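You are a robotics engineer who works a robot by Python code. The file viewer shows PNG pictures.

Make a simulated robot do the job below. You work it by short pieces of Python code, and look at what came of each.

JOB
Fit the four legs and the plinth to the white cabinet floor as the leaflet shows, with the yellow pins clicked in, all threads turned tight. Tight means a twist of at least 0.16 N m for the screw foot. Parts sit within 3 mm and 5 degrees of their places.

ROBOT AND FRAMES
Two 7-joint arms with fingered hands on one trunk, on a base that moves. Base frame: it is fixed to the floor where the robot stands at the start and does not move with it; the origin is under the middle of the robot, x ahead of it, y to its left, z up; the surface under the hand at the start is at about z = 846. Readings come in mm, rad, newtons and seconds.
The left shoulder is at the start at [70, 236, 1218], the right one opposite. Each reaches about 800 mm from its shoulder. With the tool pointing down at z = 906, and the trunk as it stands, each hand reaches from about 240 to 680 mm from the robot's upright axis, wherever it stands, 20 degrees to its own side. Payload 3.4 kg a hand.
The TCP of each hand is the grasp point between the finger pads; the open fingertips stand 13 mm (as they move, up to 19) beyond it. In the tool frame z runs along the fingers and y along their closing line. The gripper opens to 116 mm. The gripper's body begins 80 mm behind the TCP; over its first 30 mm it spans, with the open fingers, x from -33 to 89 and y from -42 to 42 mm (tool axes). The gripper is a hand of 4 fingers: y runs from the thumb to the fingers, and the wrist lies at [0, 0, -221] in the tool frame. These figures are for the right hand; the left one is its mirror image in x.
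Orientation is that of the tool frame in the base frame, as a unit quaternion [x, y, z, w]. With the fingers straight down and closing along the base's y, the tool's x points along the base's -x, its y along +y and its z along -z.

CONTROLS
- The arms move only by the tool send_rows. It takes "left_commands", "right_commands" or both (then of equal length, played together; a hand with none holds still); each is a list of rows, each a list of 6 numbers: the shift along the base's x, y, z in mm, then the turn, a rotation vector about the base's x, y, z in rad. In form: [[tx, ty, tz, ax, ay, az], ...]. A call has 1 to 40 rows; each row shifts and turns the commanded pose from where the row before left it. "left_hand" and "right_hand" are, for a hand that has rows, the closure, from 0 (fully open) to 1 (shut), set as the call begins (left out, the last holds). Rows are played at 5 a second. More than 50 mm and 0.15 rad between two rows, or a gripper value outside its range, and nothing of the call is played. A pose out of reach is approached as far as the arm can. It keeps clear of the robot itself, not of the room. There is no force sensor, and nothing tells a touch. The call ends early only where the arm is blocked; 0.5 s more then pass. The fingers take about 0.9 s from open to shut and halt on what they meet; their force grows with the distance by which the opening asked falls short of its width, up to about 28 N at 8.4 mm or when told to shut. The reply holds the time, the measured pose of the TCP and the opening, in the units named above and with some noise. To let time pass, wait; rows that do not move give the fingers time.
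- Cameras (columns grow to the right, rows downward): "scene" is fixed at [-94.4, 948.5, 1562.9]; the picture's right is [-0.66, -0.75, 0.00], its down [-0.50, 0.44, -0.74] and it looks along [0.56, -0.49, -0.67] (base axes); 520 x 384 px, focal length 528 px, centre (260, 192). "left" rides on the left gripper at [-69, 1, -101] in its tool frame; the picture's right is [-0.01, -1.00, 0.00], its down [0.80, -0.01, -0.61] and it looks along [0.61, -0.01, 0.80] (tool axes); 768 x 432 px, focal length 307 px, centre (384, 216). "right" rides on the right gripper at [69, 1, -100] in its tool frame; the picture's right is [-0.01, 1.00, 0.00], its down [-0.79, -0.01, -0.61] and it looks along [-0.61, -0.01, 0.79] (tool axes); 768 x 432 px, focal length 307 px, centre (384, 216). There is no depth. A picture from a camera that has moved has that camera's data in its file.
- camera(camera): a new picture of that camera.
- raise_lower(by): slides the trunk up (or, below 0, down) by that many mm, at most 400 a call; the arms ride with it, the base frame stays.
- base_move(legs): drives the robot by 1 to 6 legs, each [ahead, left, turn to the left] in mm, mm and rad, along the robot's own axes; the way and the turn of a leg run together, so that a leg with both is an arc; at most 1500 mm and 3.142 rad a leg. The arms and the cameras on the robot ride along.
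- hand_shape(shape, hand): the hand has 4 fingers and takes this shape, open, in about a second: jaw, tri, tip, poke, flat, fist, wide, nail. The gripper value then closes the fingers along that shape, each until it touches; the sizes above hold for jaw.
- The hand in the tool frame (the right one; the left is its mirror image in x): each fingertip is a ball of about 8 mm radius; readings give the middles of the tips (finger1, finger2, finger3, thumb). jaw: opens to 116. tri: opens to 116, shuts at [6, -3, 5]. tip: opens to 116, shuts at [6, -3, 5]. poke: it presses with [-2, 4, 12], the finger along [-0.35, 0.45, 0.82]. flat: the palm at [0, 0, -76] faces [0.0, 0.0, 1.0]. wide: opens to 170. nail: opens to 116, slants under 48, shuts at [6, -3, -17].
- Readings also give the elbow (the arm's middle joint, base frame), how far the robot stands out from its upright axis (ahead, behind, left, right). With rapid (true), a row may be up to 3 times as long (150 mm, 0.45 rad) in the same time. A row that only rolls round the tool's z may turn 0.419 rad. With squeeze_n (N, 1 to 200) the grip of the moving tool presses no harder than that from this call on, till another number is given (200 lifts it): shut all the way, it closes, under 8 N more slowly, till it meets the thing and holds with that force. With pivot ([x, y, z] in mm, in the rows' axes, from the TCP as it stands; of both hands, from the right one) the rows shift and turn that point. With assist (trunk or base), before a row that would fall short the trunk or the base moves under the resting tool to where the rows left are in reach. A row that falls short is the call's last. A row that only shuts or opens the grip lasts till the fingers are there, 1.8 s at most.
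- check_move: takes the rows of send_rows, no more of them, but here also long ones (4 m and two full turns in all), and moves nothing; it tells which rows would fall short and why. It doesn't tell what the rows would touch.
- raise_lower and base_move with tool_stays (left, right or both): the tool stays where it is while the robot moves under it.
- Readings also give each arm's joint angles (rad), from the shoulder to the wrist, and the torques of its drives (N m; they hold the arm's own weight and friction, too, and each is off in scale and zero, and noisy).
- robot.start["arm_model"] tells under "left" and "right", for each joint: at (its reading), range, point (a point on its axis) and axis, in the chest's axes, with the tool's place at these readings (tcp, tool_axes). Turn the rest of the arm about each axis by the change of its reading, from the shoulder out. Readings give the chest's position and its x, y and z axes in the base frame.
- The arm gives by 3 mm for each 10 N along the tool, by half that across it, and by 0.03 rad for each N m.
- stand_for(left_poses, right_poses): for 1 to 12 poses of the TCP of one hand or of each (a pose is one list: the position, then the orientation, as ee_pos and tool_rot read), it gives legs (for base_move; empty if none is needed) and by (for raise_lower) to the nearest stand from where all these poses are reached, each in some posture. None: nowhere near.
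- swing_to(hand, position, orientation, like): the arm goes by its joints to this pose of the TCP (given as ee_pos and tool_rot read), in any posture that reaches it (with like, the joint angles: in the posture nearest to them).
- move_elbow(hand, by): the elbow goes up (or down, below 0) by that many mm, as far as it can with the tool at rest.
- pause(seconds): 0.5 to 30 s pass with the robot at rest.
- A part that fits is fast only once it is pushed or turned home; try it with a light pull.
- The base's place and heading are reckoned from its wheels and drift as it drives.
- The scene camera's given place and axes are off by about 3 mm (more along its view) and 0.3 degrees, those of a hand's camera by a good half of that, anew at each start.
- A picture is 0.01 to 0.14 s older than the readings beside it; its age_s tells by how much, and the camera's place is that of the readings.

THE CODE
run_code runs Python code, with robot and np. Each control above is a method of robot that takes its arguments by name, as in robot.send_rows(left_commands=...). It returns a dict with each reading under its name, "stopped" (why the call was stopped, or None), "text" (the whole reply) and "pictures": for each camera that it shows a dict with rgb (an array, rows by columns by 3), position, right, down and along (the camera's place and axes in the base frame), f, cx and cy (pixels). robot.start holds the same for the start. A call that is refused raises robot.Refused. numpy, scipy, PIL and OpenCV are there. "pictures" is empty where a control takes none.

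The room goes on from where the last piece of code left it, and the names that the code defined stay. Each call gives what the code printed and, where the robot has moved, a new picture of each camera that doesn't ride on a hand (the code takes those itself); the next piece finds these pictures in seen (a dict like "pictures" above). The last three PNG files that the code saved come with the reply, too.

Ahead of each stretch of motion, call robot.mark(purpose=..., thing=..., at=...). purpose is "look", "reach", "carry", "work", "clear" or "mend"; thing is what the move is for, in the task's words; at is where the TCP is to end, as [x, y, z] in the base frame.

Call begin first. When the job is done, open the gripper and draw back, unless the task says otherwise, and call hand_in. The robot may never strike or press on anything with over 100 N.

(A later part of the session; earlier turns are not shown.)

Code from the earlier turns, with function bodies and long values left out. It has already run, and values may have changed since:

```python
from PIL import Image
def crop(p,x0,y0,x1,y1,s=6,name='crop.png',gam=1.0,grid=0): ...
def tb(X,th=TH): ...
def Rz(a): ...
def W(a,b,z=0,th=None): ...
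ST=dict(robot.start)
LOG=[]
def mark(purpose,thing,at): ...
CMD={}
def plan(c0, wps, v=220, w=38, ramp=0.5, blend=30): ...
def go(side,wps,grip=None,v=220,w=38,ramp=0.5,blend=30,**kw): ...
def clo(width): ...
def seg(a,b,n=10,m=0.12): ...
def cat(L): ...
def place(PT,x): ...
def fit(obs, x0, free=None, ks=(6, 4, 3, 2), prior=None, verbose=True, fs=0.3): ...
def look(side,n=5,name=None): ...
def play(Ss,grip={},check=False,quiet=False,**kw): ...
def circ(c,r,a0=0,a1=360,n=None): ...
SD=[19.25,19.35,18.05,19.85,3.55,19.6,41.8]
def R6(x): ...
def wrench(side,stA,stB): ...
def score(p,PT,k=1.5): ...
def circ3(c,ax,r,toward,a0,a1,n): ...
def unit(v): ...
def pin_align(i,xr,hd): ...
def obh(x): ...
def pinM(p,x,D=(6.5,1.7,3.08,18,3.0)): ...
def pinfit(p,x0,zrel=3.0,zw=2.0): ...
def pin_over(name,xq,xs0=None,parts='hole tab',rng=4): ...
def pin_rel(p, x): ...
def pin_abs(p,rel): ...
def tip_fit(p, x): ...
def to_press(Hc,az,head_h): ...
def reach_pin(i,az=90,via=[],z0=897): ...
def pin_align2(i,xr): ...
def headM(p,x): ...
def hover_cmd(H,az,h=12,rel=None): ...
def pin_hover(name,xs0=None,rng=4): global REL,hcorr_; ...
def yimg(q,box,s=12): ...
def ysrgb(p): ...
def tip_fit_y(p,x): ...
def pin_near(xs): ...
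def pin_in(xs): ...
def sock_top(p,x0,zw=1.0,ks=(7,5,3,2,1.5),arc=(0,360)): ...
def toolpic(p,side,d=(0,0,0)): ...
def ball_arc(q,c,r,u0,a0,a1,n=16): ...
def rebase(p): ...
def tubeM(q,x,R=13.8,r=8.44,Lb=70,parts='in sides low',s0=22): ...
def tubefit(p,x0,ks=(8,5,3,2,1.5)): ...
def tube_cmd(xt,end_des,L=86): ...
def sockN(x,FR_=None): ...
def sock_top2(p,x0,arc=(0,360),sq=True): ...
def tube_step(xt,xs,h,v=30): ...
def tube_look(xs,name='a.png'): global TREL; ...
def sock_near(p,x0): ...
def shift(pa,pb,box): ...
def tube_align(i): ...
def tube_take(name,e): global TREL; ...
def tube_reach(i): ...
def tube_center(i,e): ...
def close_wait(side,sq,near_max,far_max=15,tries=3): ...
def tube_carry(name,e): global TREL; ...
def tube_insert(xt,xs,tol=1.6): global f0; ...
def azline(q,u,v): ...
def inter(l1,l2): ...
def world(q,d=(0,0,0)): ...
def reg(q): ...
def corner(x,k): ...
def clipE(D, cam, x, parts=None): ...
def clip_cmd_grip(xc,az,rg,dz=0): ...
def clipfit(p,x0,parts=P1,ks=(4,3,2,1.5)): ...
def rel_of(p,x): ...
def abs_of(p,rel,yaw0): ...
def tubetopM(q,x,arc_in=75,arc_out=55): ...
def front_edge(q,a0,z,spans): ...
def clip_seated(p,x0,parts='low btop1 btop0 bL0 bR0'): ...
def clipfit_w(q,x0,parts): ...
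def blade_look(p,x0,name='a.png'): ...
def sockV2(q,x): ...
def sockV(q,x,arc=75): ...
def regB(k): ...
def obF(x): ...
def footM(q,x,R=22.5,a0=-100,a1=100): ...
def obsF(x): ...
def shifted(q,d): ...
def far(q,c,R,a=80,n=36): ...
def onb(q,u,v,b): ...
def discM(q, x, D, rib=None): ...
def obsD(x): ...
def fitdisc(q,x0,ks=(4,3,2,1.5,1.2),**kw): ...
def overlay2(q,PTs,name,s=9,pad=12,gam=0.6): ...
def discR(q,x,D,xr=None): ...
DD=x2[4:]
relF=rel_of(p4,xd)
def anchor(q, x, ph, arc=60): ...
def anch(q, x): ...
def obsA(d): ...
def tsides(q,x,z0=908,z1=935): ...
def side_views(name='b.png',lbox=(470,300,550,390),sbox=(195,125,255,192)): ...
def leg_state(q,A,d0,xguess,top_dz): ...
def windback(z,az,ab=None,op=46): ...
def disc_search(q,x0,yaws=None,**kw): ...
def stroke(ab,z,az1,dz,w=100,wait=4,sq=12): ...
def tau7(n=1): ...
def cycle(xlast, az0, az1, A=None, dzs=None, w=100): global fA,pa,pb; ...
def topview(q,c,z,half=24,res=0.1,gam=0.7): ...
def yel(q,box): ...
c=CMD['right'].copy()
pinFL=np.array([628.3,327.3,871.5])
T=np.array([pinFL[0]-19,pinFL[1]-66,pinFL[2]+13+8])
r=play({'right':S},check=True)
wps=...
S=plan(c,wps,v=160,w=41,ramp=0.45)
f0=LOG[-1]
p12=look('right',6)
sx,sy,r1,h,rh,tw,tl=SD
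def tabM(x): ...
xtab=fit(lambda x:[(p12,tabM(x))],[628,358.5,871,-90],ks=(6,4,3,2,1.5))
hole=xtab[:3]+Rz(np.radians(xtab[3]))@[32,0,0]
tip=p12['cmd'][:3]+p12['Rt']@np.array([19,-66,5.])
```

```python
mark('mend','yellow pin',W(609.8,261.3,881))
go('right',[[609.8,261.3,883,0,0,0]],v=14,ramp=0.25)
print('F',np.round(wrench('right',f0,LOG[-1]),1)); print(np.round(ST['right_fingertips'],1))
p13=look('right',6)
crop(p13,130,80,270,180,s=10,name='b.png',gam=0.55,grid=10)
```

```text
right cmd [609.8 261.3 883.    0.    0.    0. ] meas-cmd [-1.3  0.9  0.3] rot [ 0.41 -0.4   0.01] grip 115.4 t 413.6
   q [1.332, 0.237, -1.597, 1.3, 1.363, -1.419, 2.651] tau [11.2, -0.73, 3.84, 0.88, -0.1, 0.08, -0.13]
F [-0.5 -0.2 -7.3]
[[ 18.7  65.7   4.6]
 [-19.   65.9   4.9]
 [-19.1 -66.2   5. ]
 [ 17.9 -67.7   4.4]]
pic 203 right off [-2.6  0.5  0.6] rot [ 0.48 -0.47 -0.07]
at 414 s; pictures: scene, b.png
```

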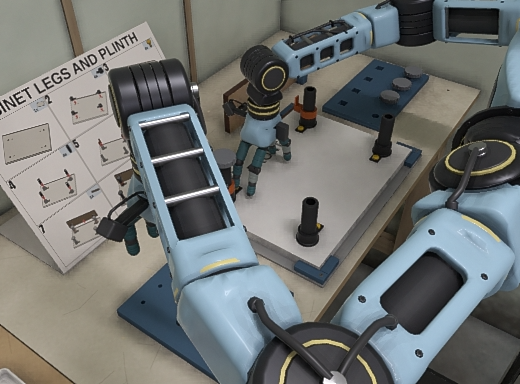

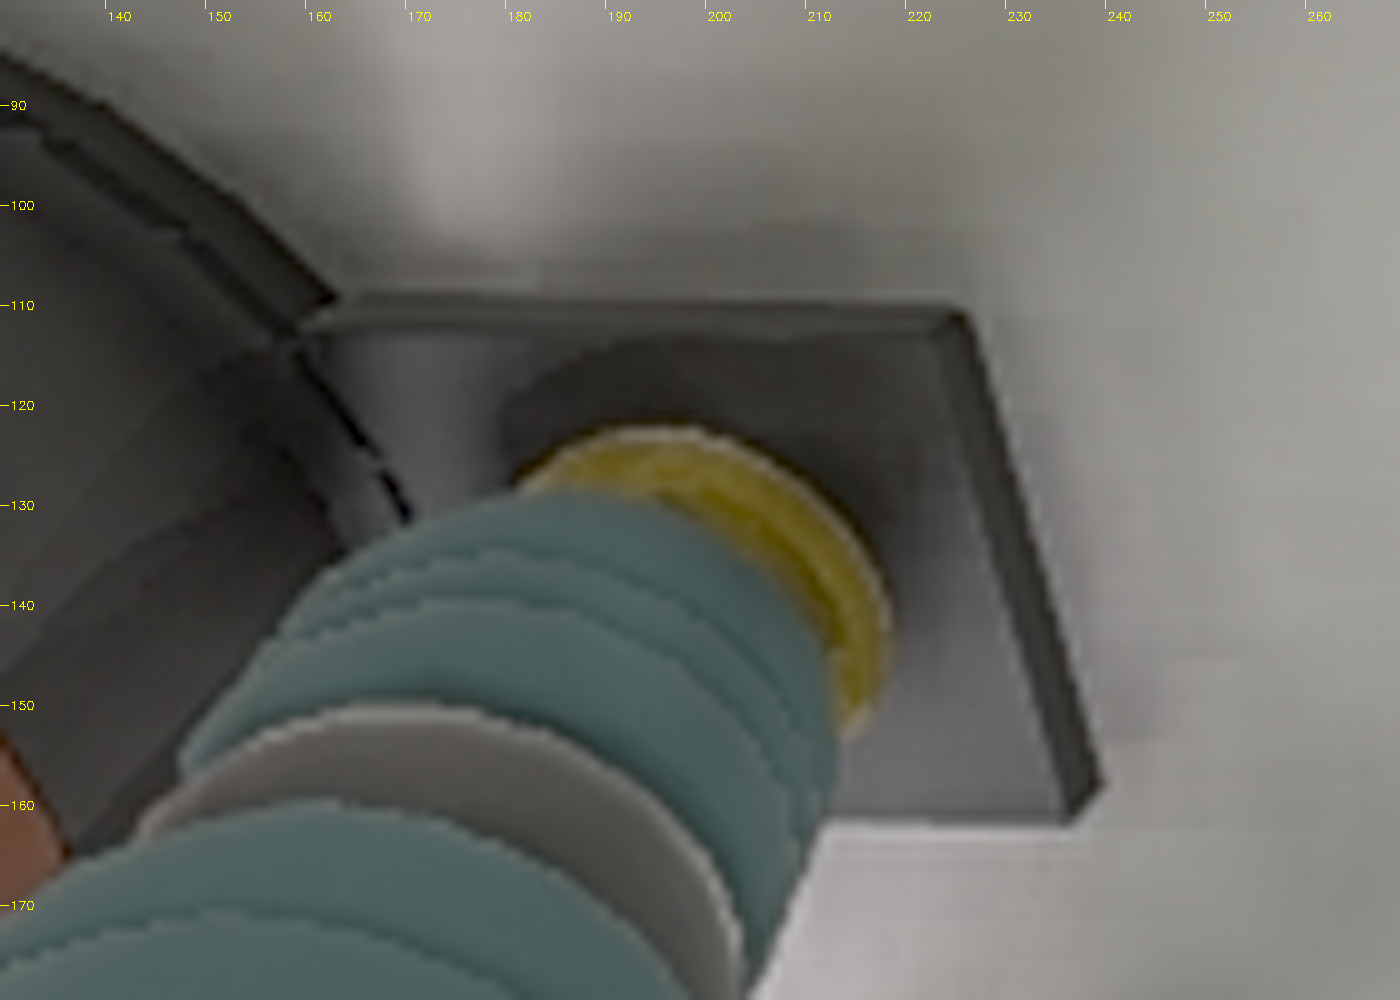

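```python
mark('mend','yellow pin',W(609.8,261.7,877.3))
go('right',[[609.8,261.6,877.3,0,-2,0]],v=10,w=4,ramp=0.25)
print('F',np.round(wrench('right',f0,LOG[-1]),1)); print(np.round(ST['right_fingertips'],1))
p14=look('right',6)
crop(p14,130,80,270,180,s=10,name='b.png',gam=0.55,grid=10)
s14=look('scene',10); crop(s14,222,150,300,204,s=14,name='a.png',gam=0.7,grid=10)
```

```text
right cmd [609.8 261.6 877.3   0.   -2.    0. ] meas-cmd [-2.1  1.   4. ] rot [ 1.52 -1.09  0.16] grip 114.9 t 415.1
   q [1.332, 0.222, -1.602, 1.286, 1.351, -1.424, 2.655] tau [7.95, 0.05, 1.54, 0.24, -0.41, -0.08, -0.04]
F [  0.4  -1.2 -15.1]
[[ 18.7  65.7   4.6]
 [-19.   65.9   4.9]
 [-19.1 -66.2   5. ]
 [ 18.9 -67.    4.2]]
pic 204 right off [-2.3  1.2  3.8] rot [ 1.55 -1.07  0.11]
at 415 s; pictures: scene, b.png, a.png
```

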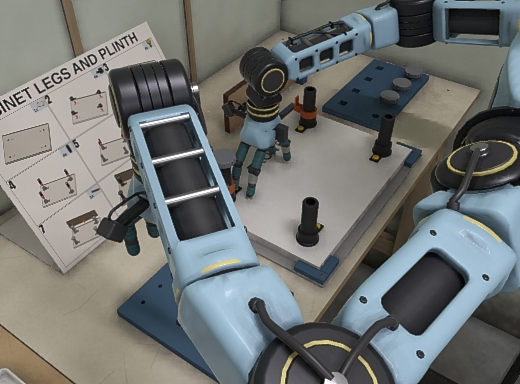

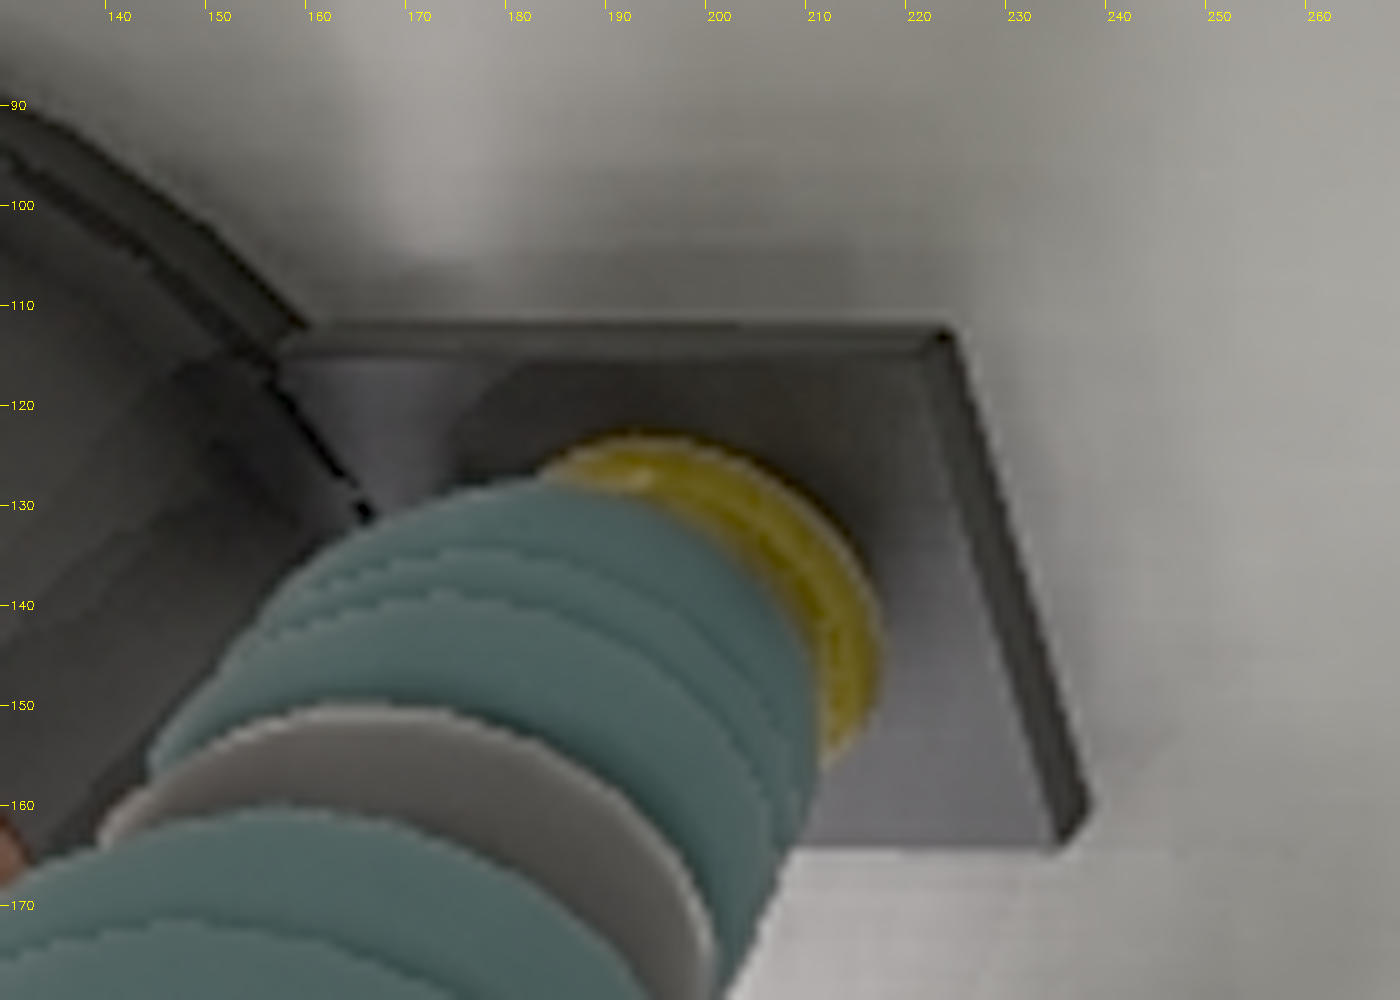

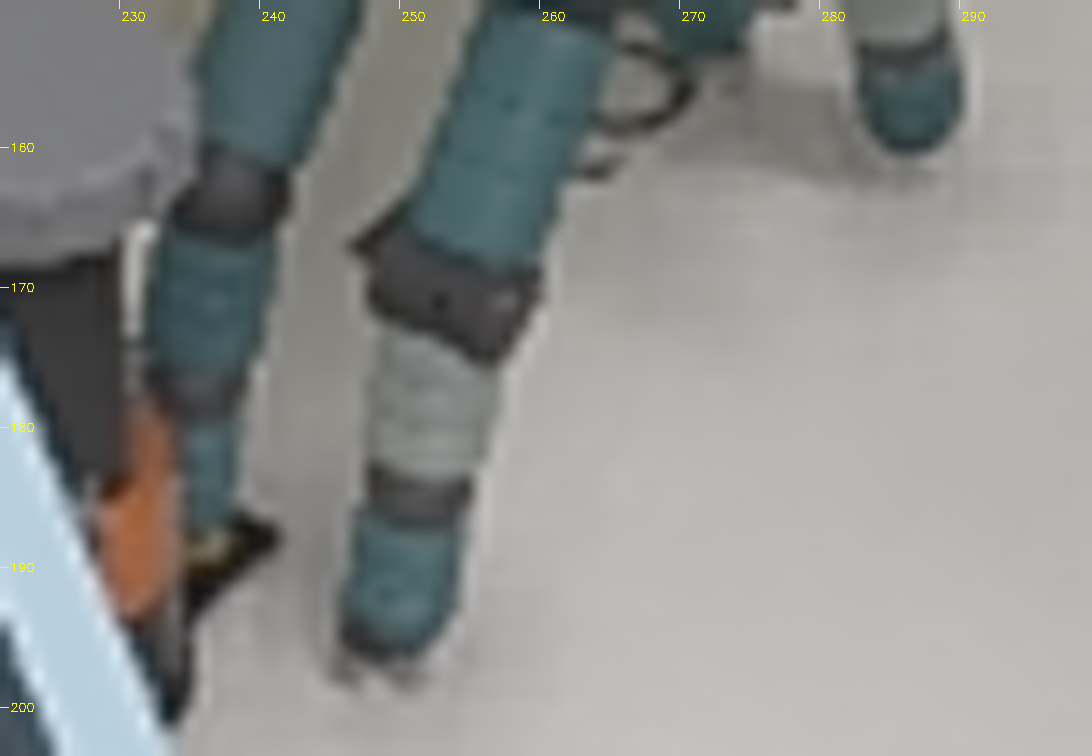

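```python
mark('mend','yellow pin',W(610.1,261.8,873.7))
go('right',[[610.1,261.6,873.7,0,-3,1.2]],v=10,w=4,ramp=0.25)
print('F',np.round(wrench('right',f0,LOG[-1]),1)); print(np.round(ST['right_fingertips'],1))
p15=look('right',6)
crop(p15,130,80,270,180,s=10,name='b.png',gam=0.55,grid=10)
```

```text
right cmd [610.1 261.6 873.7   0.   -3.    1.2] meas-cmd [-0.9  0.9  8.2] rot [ 2.62 -1.5   0.15] grip 115.9 t 416.4
   q [1.33, 0.211, -1.597, 1.258, 1.361, -1.429, 2.632] tau [3.85, -0.05, -1.92, 0.36, -0.5, -0.2, -0.03]
F [ -0.   -1.3 -24.6]
[[ 18.7  65.7   4.6]
 [-19.   65.9   4.9]
 [-19.1 -66.2   5. ]
 [ 17.8 -67.4   4.4]]
pic 206 right off [-1.4  0.7  7.7] rot [ 2.69 -1.58  0.17]
at 416 s; pictures: scene, b.png
```

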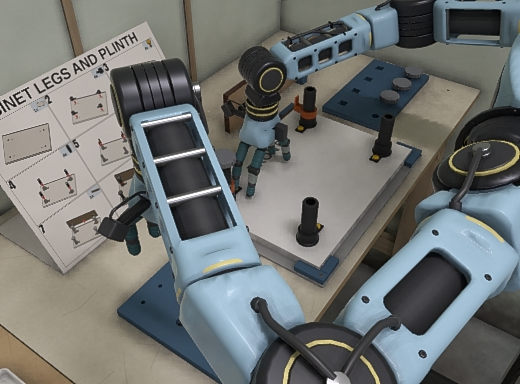

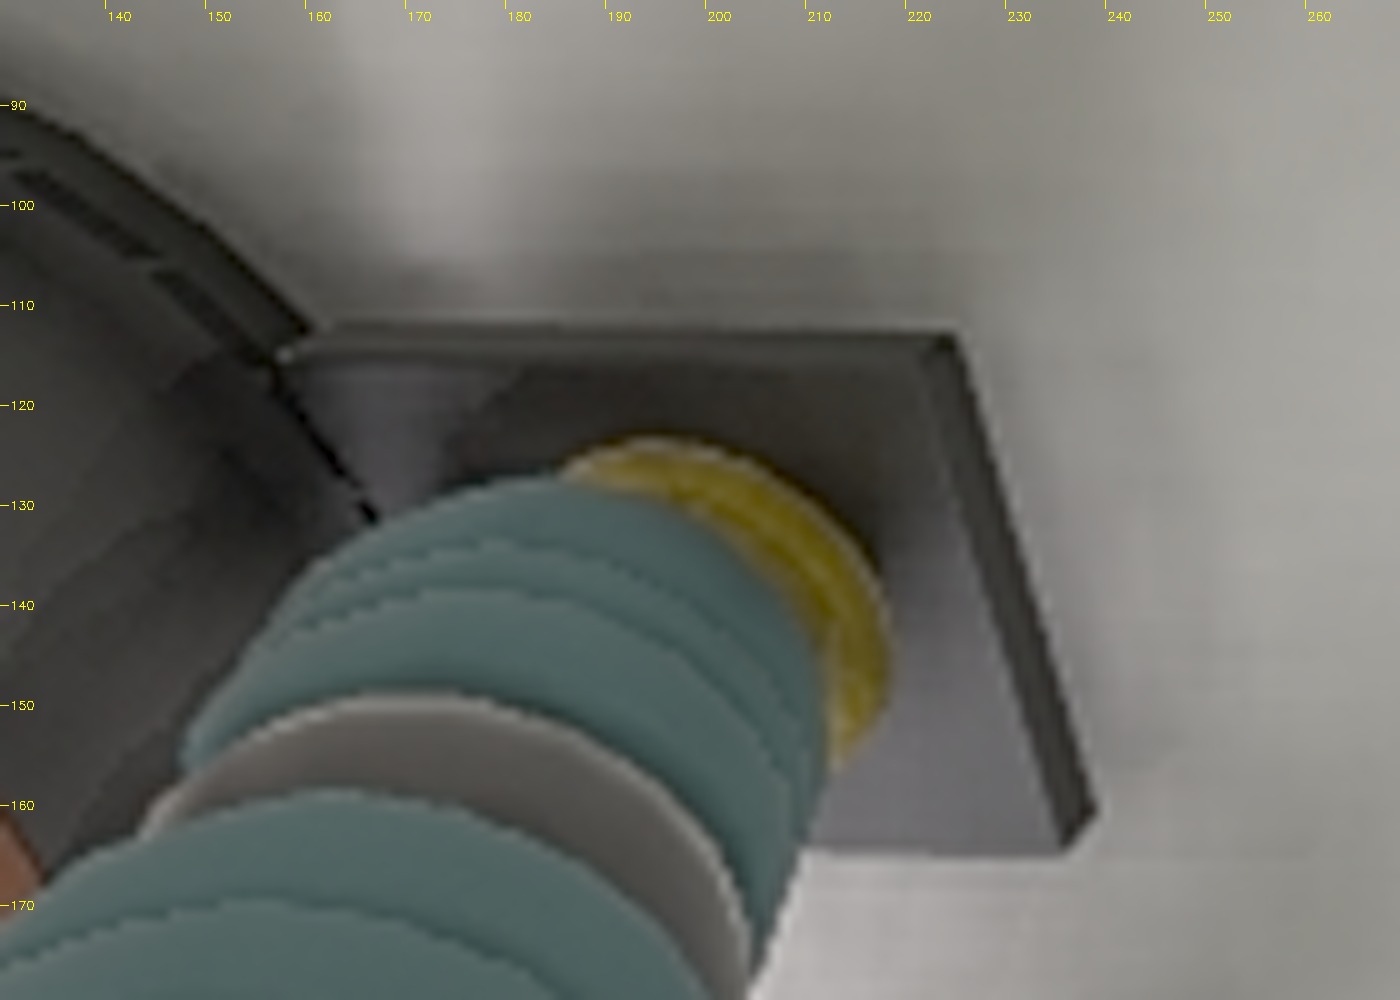

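```python
mark('clear','yellow pin',W(609.5,256,900))
go('right',[dict(c=[609.6,261.3,890,0,0,0],r=4),[609.5,255,901,0,0,0]],v=45,w=12,ramp=0.3)
p16=look('right',6)
crop(p16,130,70,270,170,s=10,name='b.png',gam=0.55,grid=10)
s16=look('scene',30)
ims=[topview(world(q),[626.5,329],867,half=22) for q in (p12,p16)]
Image.fromarray(np.hstack(ims)).resize((1320,660)).save('a.png')
```

```text
right cmd [609.5 255.  901.    0.    0.    0. ] meas-cmd [-1.9  1.7 -2.1] rot [-0.24 -0.09 -0.22] grip 115.9 t 417.7
   q [1.36, 0.26, -1.592, 1.335, 1.384, -1.449, 2.663] tau [15.79, 0.91, 6.7, 1.12, 0.05, 0.07, -0.22]
pic 207 right off [-2.3  1.6 -1.9] rot [-0.14 -0.16 -0.26]
at 418 s; pictures: scene, b.png, a.png
```

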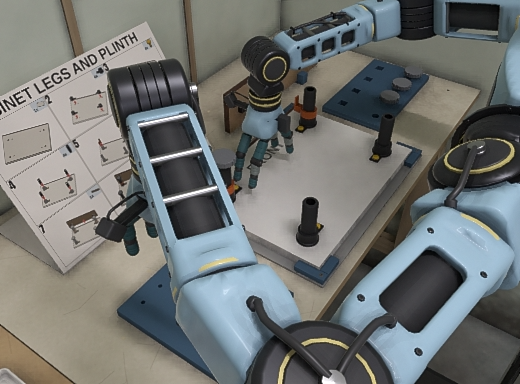

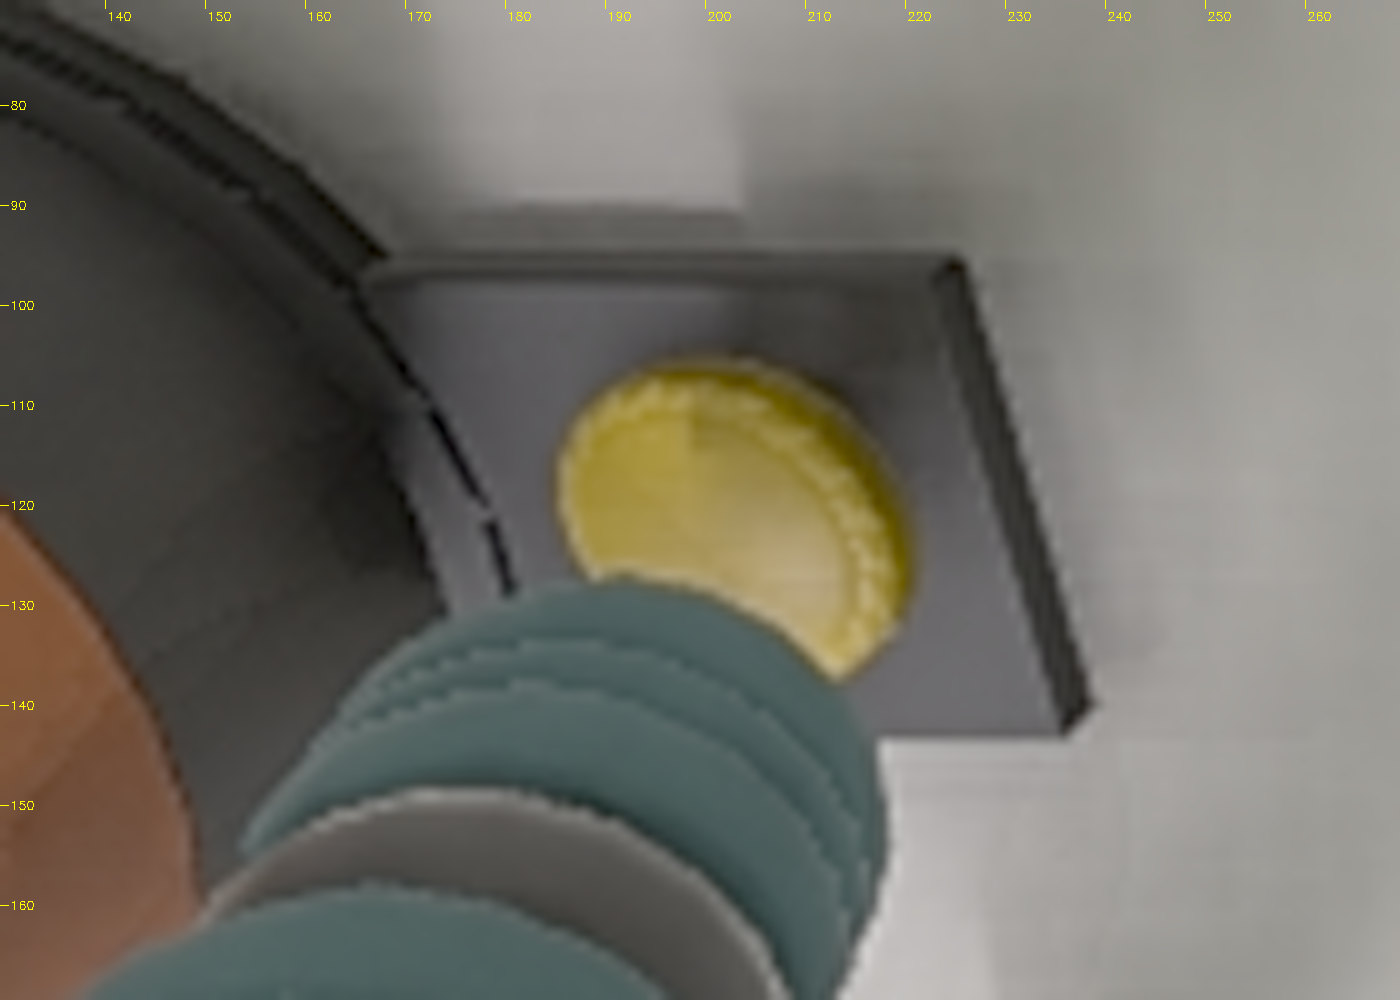

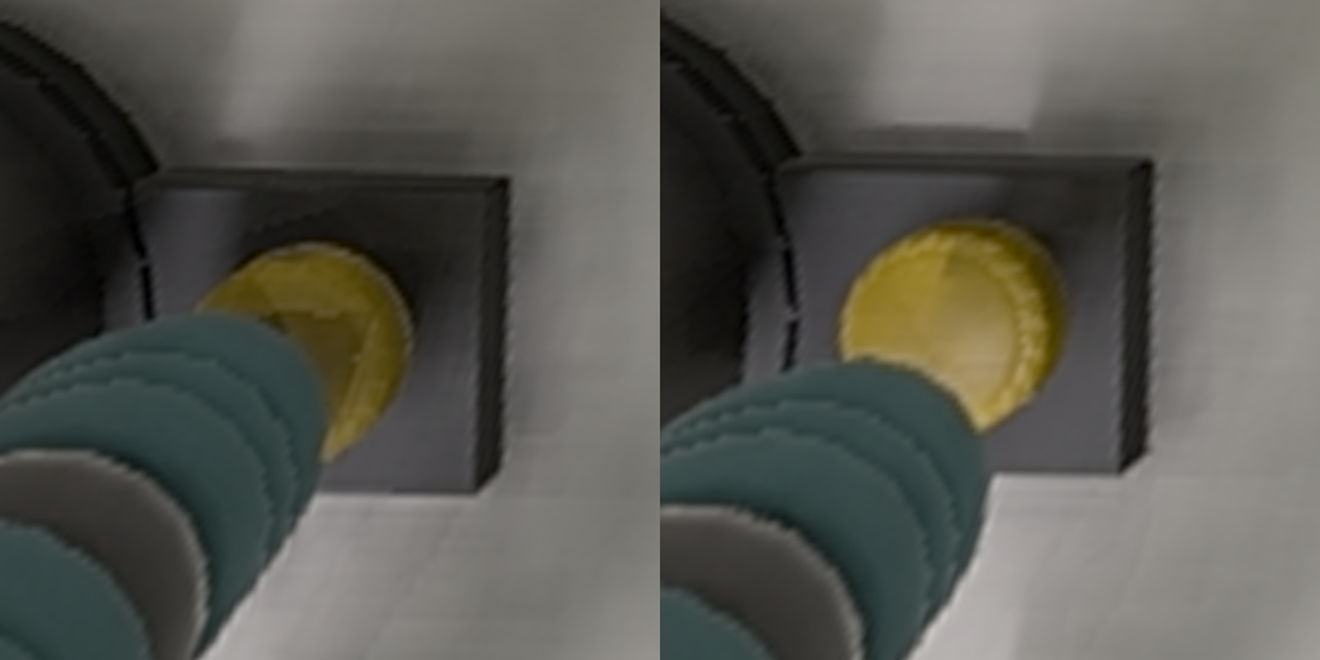

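```python
c=CMD['right'].copy()
F1=np.array([517.0,-153.8,877.0])
wps=[dict(c=[600,225,1002,15,0,0],v=170,r=40),dict(c=[540,-20,1002,65,0,0],r=50),dict(c=[F1[0],F1[1],965,90,0,0],r=35),dict(c=[*F1,90,0,0],v=110)]
S=plan(c,wps,v=220,w=41,ramp=0.5); print(np.round(S[:,:4]))
r=play({'right':S},check=True); print(r['text'][:40])
```

```text
[[ 610.  255.  901.    0.]
 [ 609.  253.  909.    1.]
 [ 607.  246.  932.    5.]
 [ 604.  237.  963.    9.]
 [ 599.  219.  992.   15.]
 [ 590.  185. 1002.   23.]
 [ 581.  146. 1002.   31.]
 [ 571.  108. 1002.   39.]
 [ 562.   69. 1002.   47.]
 [ 552.   31. 1002.   55.]
 [ 543.   -8. 1000.   62.]
 [ 535.  -49.  994.   70.]
 [ 528.  -89.  983.   78.]
 [ 521. -128.  971.   85.]
 [ 518. -151.  949.   89.]
 [ 517. -154.  927.   90.]
 [ 517. -154.  905.   90.]
 [ 517. -154.  885.   90.]
 [ 517. -154.  877.   90.]]
18 rows: every row is in reach
right fingertips at the last pose, as now bent (base frame): [[597.0, 10.0, 870.0], [606.0, -27.0, 869.0], [478.0, -58.0, 869.0], [470.0, -22.0, 869.0]]
every row is in reach
right fingertips a
at 418 s; pictures: scene
```

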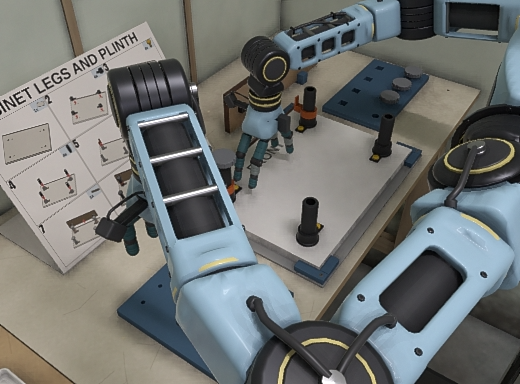

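```python
last=None
for i,L in enumerate(LOG):
    if 'right_elbow' in L and 'right_ee_pos' in L:
        e=tb(np.array(L['right_elbow'])); t=tb(np.array(L['right_ee_pos']))
        if t[1]<-50 and (last is None or np.linalg.norm(t-last)>40): print(i,round(L['clock']),np.round(t),np.round(e),np.round(tb(np.r_[L['robot x, y, heading'][:2],0])[:2])); last=t
```

```text
1 6 [ 624. -119. 1122.] [ 402. -316. 1264.] [130. 100.]
121 222 [ 603. -107.  954.] [ 314. -200. 1206.] [119. 281.]
133 246 [ 604. -175.  925.] [ 303. -203. 1204.] [119. 281.]
138 261 [ 605. -247.  926.] [ 305. -201. 1204.] [119. 281.]
148 284 [ 606. -314.  925.] [ 327. -192. 1197.] [119. 281.]
167 324 [868. -70. 894.] [ 568. -115. 1178.] [284. 284.]
176 345 [516. -78. 904.] [ 252. -215. 1199.] [103. 278.]
at 418 s; pictures: none, as the robot has not moved
```

```python
mark('reach','screw foot',W(*F1))
play({'right':S},{'right':clo(54)},squeeze_n=12)
pg=look('right',5)
xg=disc_search(pg,[F1[0],F1[1],877.5,80,0,0])
overlay2(pg,[discR(pg,xg,DD)],'a.png',s=5,pad=50)
```

```text
right cmd [ 517.  -153.8  877.    90.     0.     0. ] meas-cmd [-0.8  1.4 -4.7] rot [ 0.41  0.03 -0.03] grip 53.8 t 422.7
   q [1.196, 1.433, -1.539, 1.752, 1.463, -1.244, 0.333] tau [8.39, 4.06, 6.71, 0.68, 0.06, 0.08, 0.01]
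pic 209 right off [-1.6  0.9 -4. ] rot [ 0.46  0.12 -0.01]
disc [ 516.85 -156.47  873.5    92.22    0.89    0.86] score 0.49
at 423 s; pictures: scene, a.png
```

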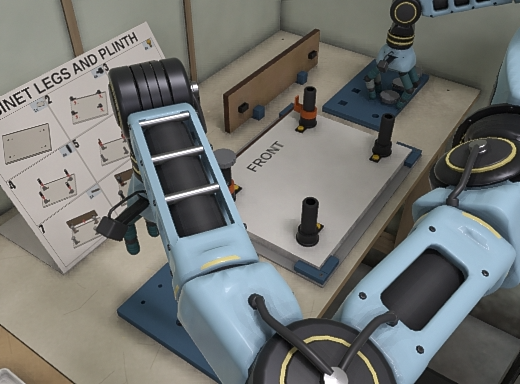

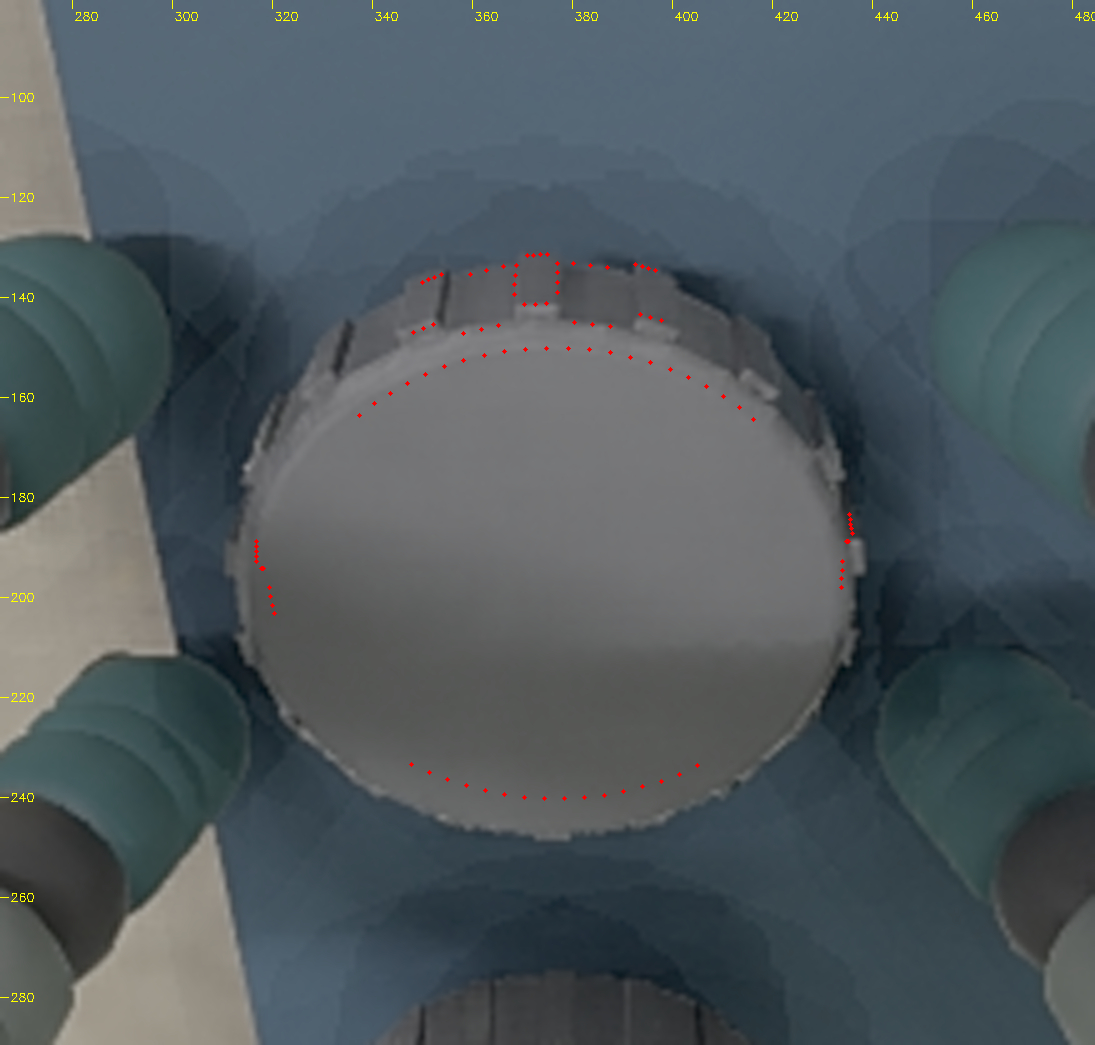

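```python
def disc_search(q,x0,yaws=(0,5,10,15),dzs=(0,),**kw):
    best=None
    import io,contextlib
    for dz in dzs:
      for y in yaws:
        x=np.array(x0,float); x[3]+=y; x[2]+=dz
        with contextlib.redirect_stdout(io.StringIO()):
            x=fitdisc(q,x,ks=(6,4),free=[0,1,3]); x=fitdisc(q,x,ks=(4,3),free=[0,1,2,3]); x=fitdisc(q,x,ks=(2,1.5,1.2),**kw)
        sc=score(q,discR(q,x,DD))
        if best is None or sc>best[0]: best=(sc,x)
    global DSC; DSC=best[0]
    print('disc',np.round(best[1],2),'score',round(best[0],2)); return best[1]
xg=disc_search(pg,[F1[0],F1[1],878-pg['off'][2],80,0,0],dzs=(0,-2,2))
if DSC>0.75:
    t=np.r_[xg[:2],xg[2]-1.6,90,0,0]; mark('reach','screw foot',W(*t[:3]))
    play({'right':np.array([CMD['right'],t,t,t,t,t])},{'right':clo(23)},squeeze_n=12)
    print(np.round(ST['right_fingertips'],1))
    pg2=look('right',5); xg2=disc_search(pg2,np.r_[t[:2],t[2]+2,xg[3],0,0],yaws=(0,))
    overlay2(pg2,[discR(pg2,xg2,DD)],'a.png',s=5,pad=50)
```

```text
disc [ 516.18 -153.26  881.27   90.04   -0.27   -0.2 ] score 0.85
right cmd [ 516.18 -153.26  879.67   90.      0.      0.  ] meas-cmd [-0.8 -0.7 -3.3] rot [ 0.41  0.03 -0.03] grip 30.5 t 423.9
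   q [1.199, 1.44, -1.536, 1.763, 1.463, -1.25, 0.335] tau [8.12, 3.68, 6.68, 0.54, 0.13, 0.07, -0.13]
[[ 19.3  20.6   4.4]
 [-18.8  22.2   4.4]
 [-19.2 -22.3   3.7]
 [ 19.  -21.    2.8]]
pic 210 right off [-1.5 -0.3 -3.1] rot [ 0.43  0.06 -0.06]
disc [ 516.31 -152.51  882.94   89.55    0.05    0.16] score 0.83
at 424 s; pictures: scene, a.png
```

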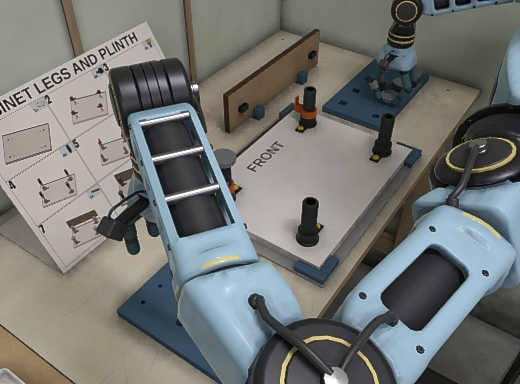

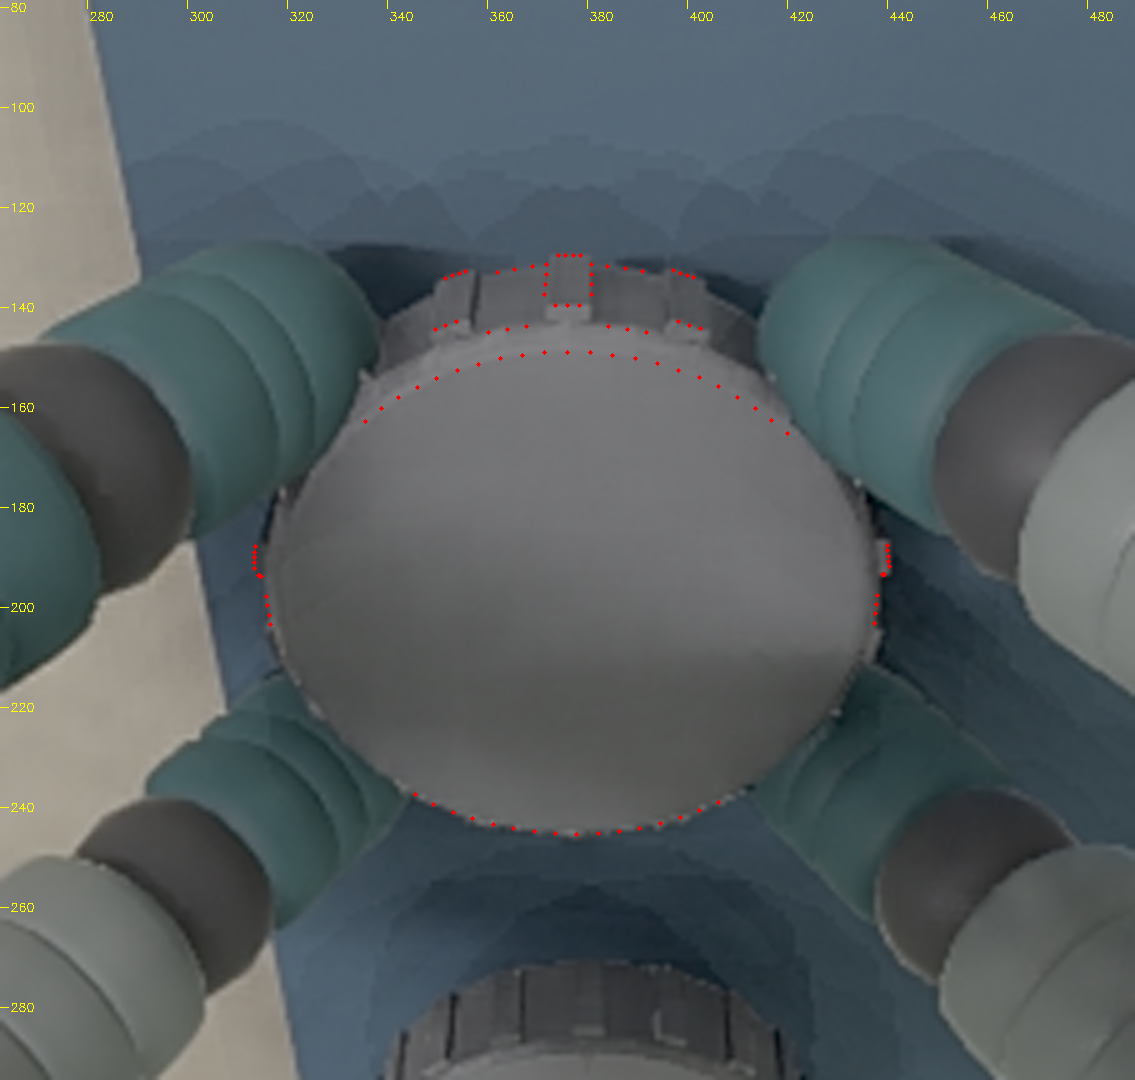

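```python
def carry_foot(ab,az,via):
    c=CMD['right'].copy()
    wps=[dict(c=[c[0],c[1],918,90,0,0],v=70,r=12),dict(c=[via[0],via[1],1035,90+0.3*(az-90),0,0],r=55),[ab[0],ab[1],1041,az,0,0]]
    return plan(c,wps,v=220,w=70,ramp=0.5)
S=carry_foot([442.5,358],355,[512,-70]); print(len(S))
r=play({'right':S},check=True); print(r['text'][:40])
if 'every row is in reach' in r['text']:
    mark('carry','screw foot',W(442.5,358,1041))
    play({'right':S},rapid=True)
    ph=look('right',5); print(np.round(ST['right_fingertips'],1))
    xh=disc_search(ph,abs_of(ph,rel_of(pg2,xg2),355),yaws=(0,))
    def bore(q,x): return circ3(np.array(x[:3]),np.array([0,0,-1.]),8.44,q['position']-x[:3],-130,130,40)
    xt=fit(lambda x:[(ph,bore(ph,x))],[442.5,358,955.5-ph['off'][2]],ks=(7,4,3,2,1.5))
    overlay2(ph,[discR(ph,xh,DD),bore(ph,xt)],'a.png',s=5,pad=70)
```

```text
25
24 rows: every row is in reach
right fingertips at the last pose, as now bent (base frame): [[363.0, 437.0, 1034.0], [325.0, 430.0, 1033.0], [318.0, 474.0, 1033.0], [356.0, 479.0, 1035.0]]
every row is in reach
right fingertips a
right cmd [ 442.5  358.  1041.   355.     0.     0. ] meas-cmd [-2.2  3.4 -2.8] rot [ 0.08 -0.24 -0.17] grip 30.5 t 429.6
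   q [1.573, 0.061, -1.445, 1.759, 1.59, -1.691, -2.925] tau [12.11, 0.85, 7.15, 0.71, -0.03, 0.19, -0.06]
pic 211 right off [-2.5  3.6 -2.7] rot [ 0.09 -0.23 -0.19]
[[ 19.3  20.6   4.4]
 [-18.5  20.5   4.4]
 [-19.2 -22.3   3.7]
 [ 19.  -21.    2.8]]
disc [ 443.14  358.11 1044.3   354.5     0.56    0.58] score 0.74
fit [444.19 357.65 957.8 ] n 40 med 0.059 in 1.0 sd [0.07 0.02 0.23]
at 430 s; pictures: scene, a.png
```

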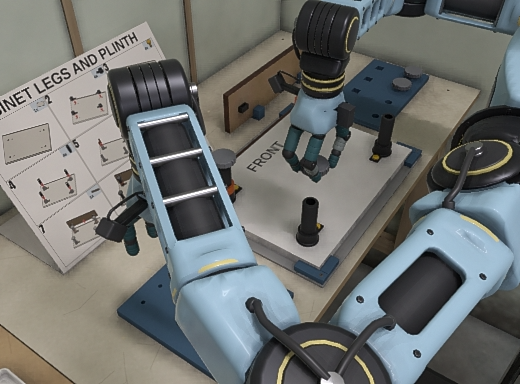

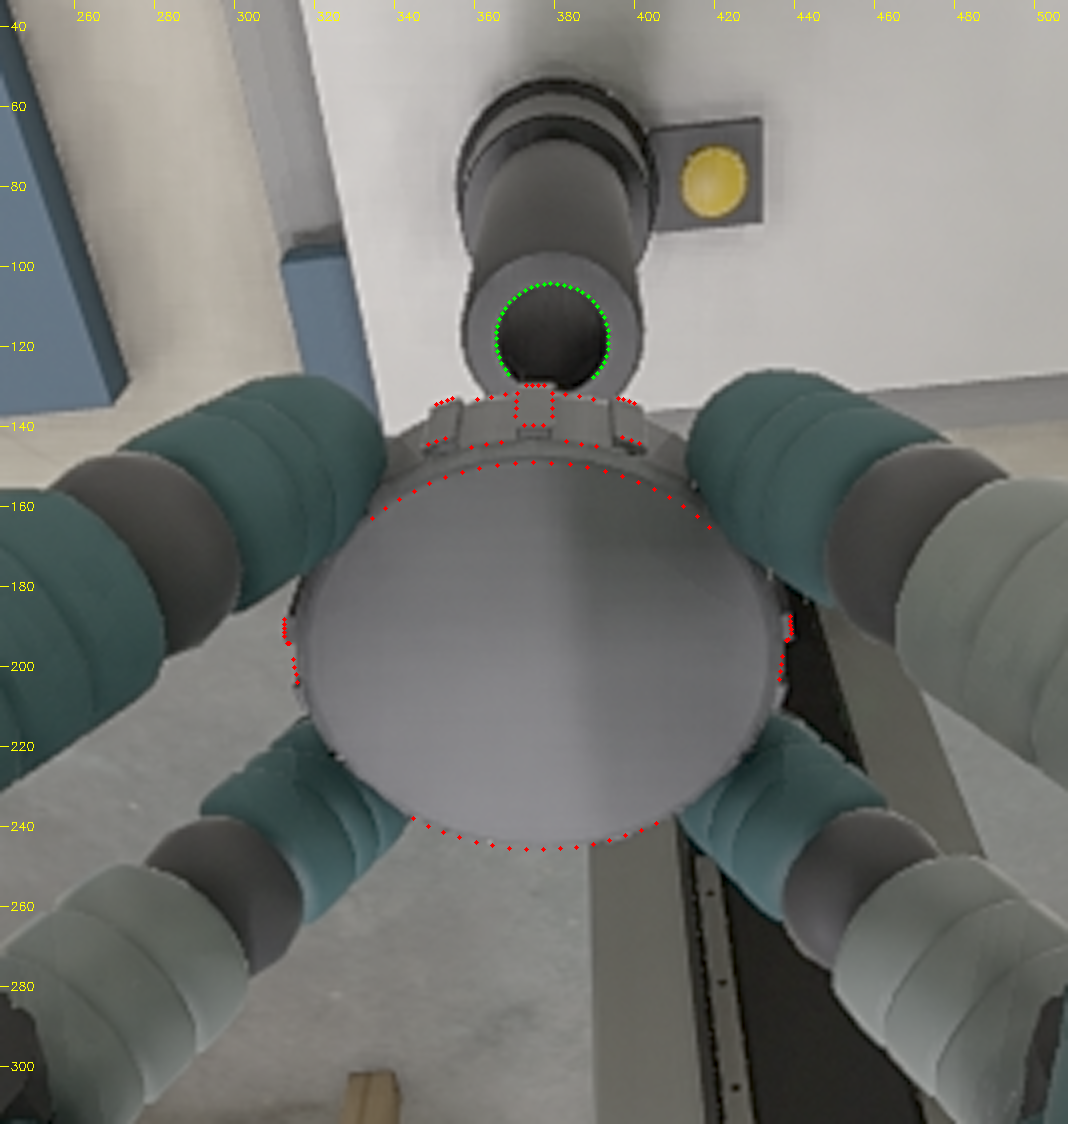

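```python
def anchor_fit(q,ab,zs,sgn):
    return fit(lambda x:[(q,anch(q,x))],[ab[0],ab[1],zs,ab[0],ab[1]+sgn*32,6.5,0],free=[0,1,3,4,5],ks=(6,4,3,2,1.5))
def anchor_d(q,A,d0=(0,0,0),ks=(5,3,2,1.5)): return fit(lambda d:[(q,anch(q,A+np.r_[d,d[:2],0,0]))],d0,ks=ks)
def stud_tip(x): return x[:3]-R6(x)[:,2]*33.5
def lower_foot(ph,xh,xt,A,az):
    global f0,relF
    relF=rel_of(ph,xh); e=xt[:2]-stud_tip(xh)[:2]; c=CMD['right']
    t=np.r_[c[:2]+e,c[2]-(stud_tip(xh)[2]-xt[2]-4.5),az,0,0]
    mark('carry','screw foot',W(*t[:3])); go('right',[t],v=110,ramp=0.45); f0=LOG[-1]
    q=look('right',6); d=anchor_d(q,A); x=abs_of(q,relF,az)
    e=xt[:3]+d-stud_tip(x); print('bore - tip',np.round(e,2)); return q,d,x,e
ABL=anchor_fit(ph,xt[:2],xt[2]-65.2,-1)
p5,d5,x5,e5=lower_foot(ph,xh,xt,ABL,352)
overlay2(p5,[discR(p5,x5,DD),anch(p5,ABL+np.r_[d5,d5[:2],0,0])],'a.png',s=5,pad=30)
l5,s5=side_views(lbox=(315,285,395,375),sbox=(280,165,340,232))
```

```text
fit [444.58 357.82 892.6  443.2  325.63   6.4    0.  ] n 57 med 0.076 in 1.0 sd [0.03 0.05 0.02 0.03 0.02]
right cmd [443.88 357.21 992.49 352.     0.     0.  ] meas-cmd [-1.7  2.4 -4.5] rot [ 0.07 -0.25  0.07] grip 30.3 t 431.3
   q [1.508, 0.073, -1.548, 1.772, 1.506, -1.6, -2.878] tau [12.01, 0.74, 7.14, 0.34, -0.05, 0.11, -0.09]
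pic 212 right off [-2.9  2.4 -4.4] rot [ 0.   -0.28  0.08]
fit [1.06 0.5  2.01] n 58 med 0.127 in 1.0 sd [0.13 0.05 0.45]
bore - tip [ 1.02  0.55 -2.49]
pic 213 left off [-1.1 -0.5 -0.1] rot [-0.11 -0.14  0.  ]
at 431 s; pictures: scene, a.png, b.png
```

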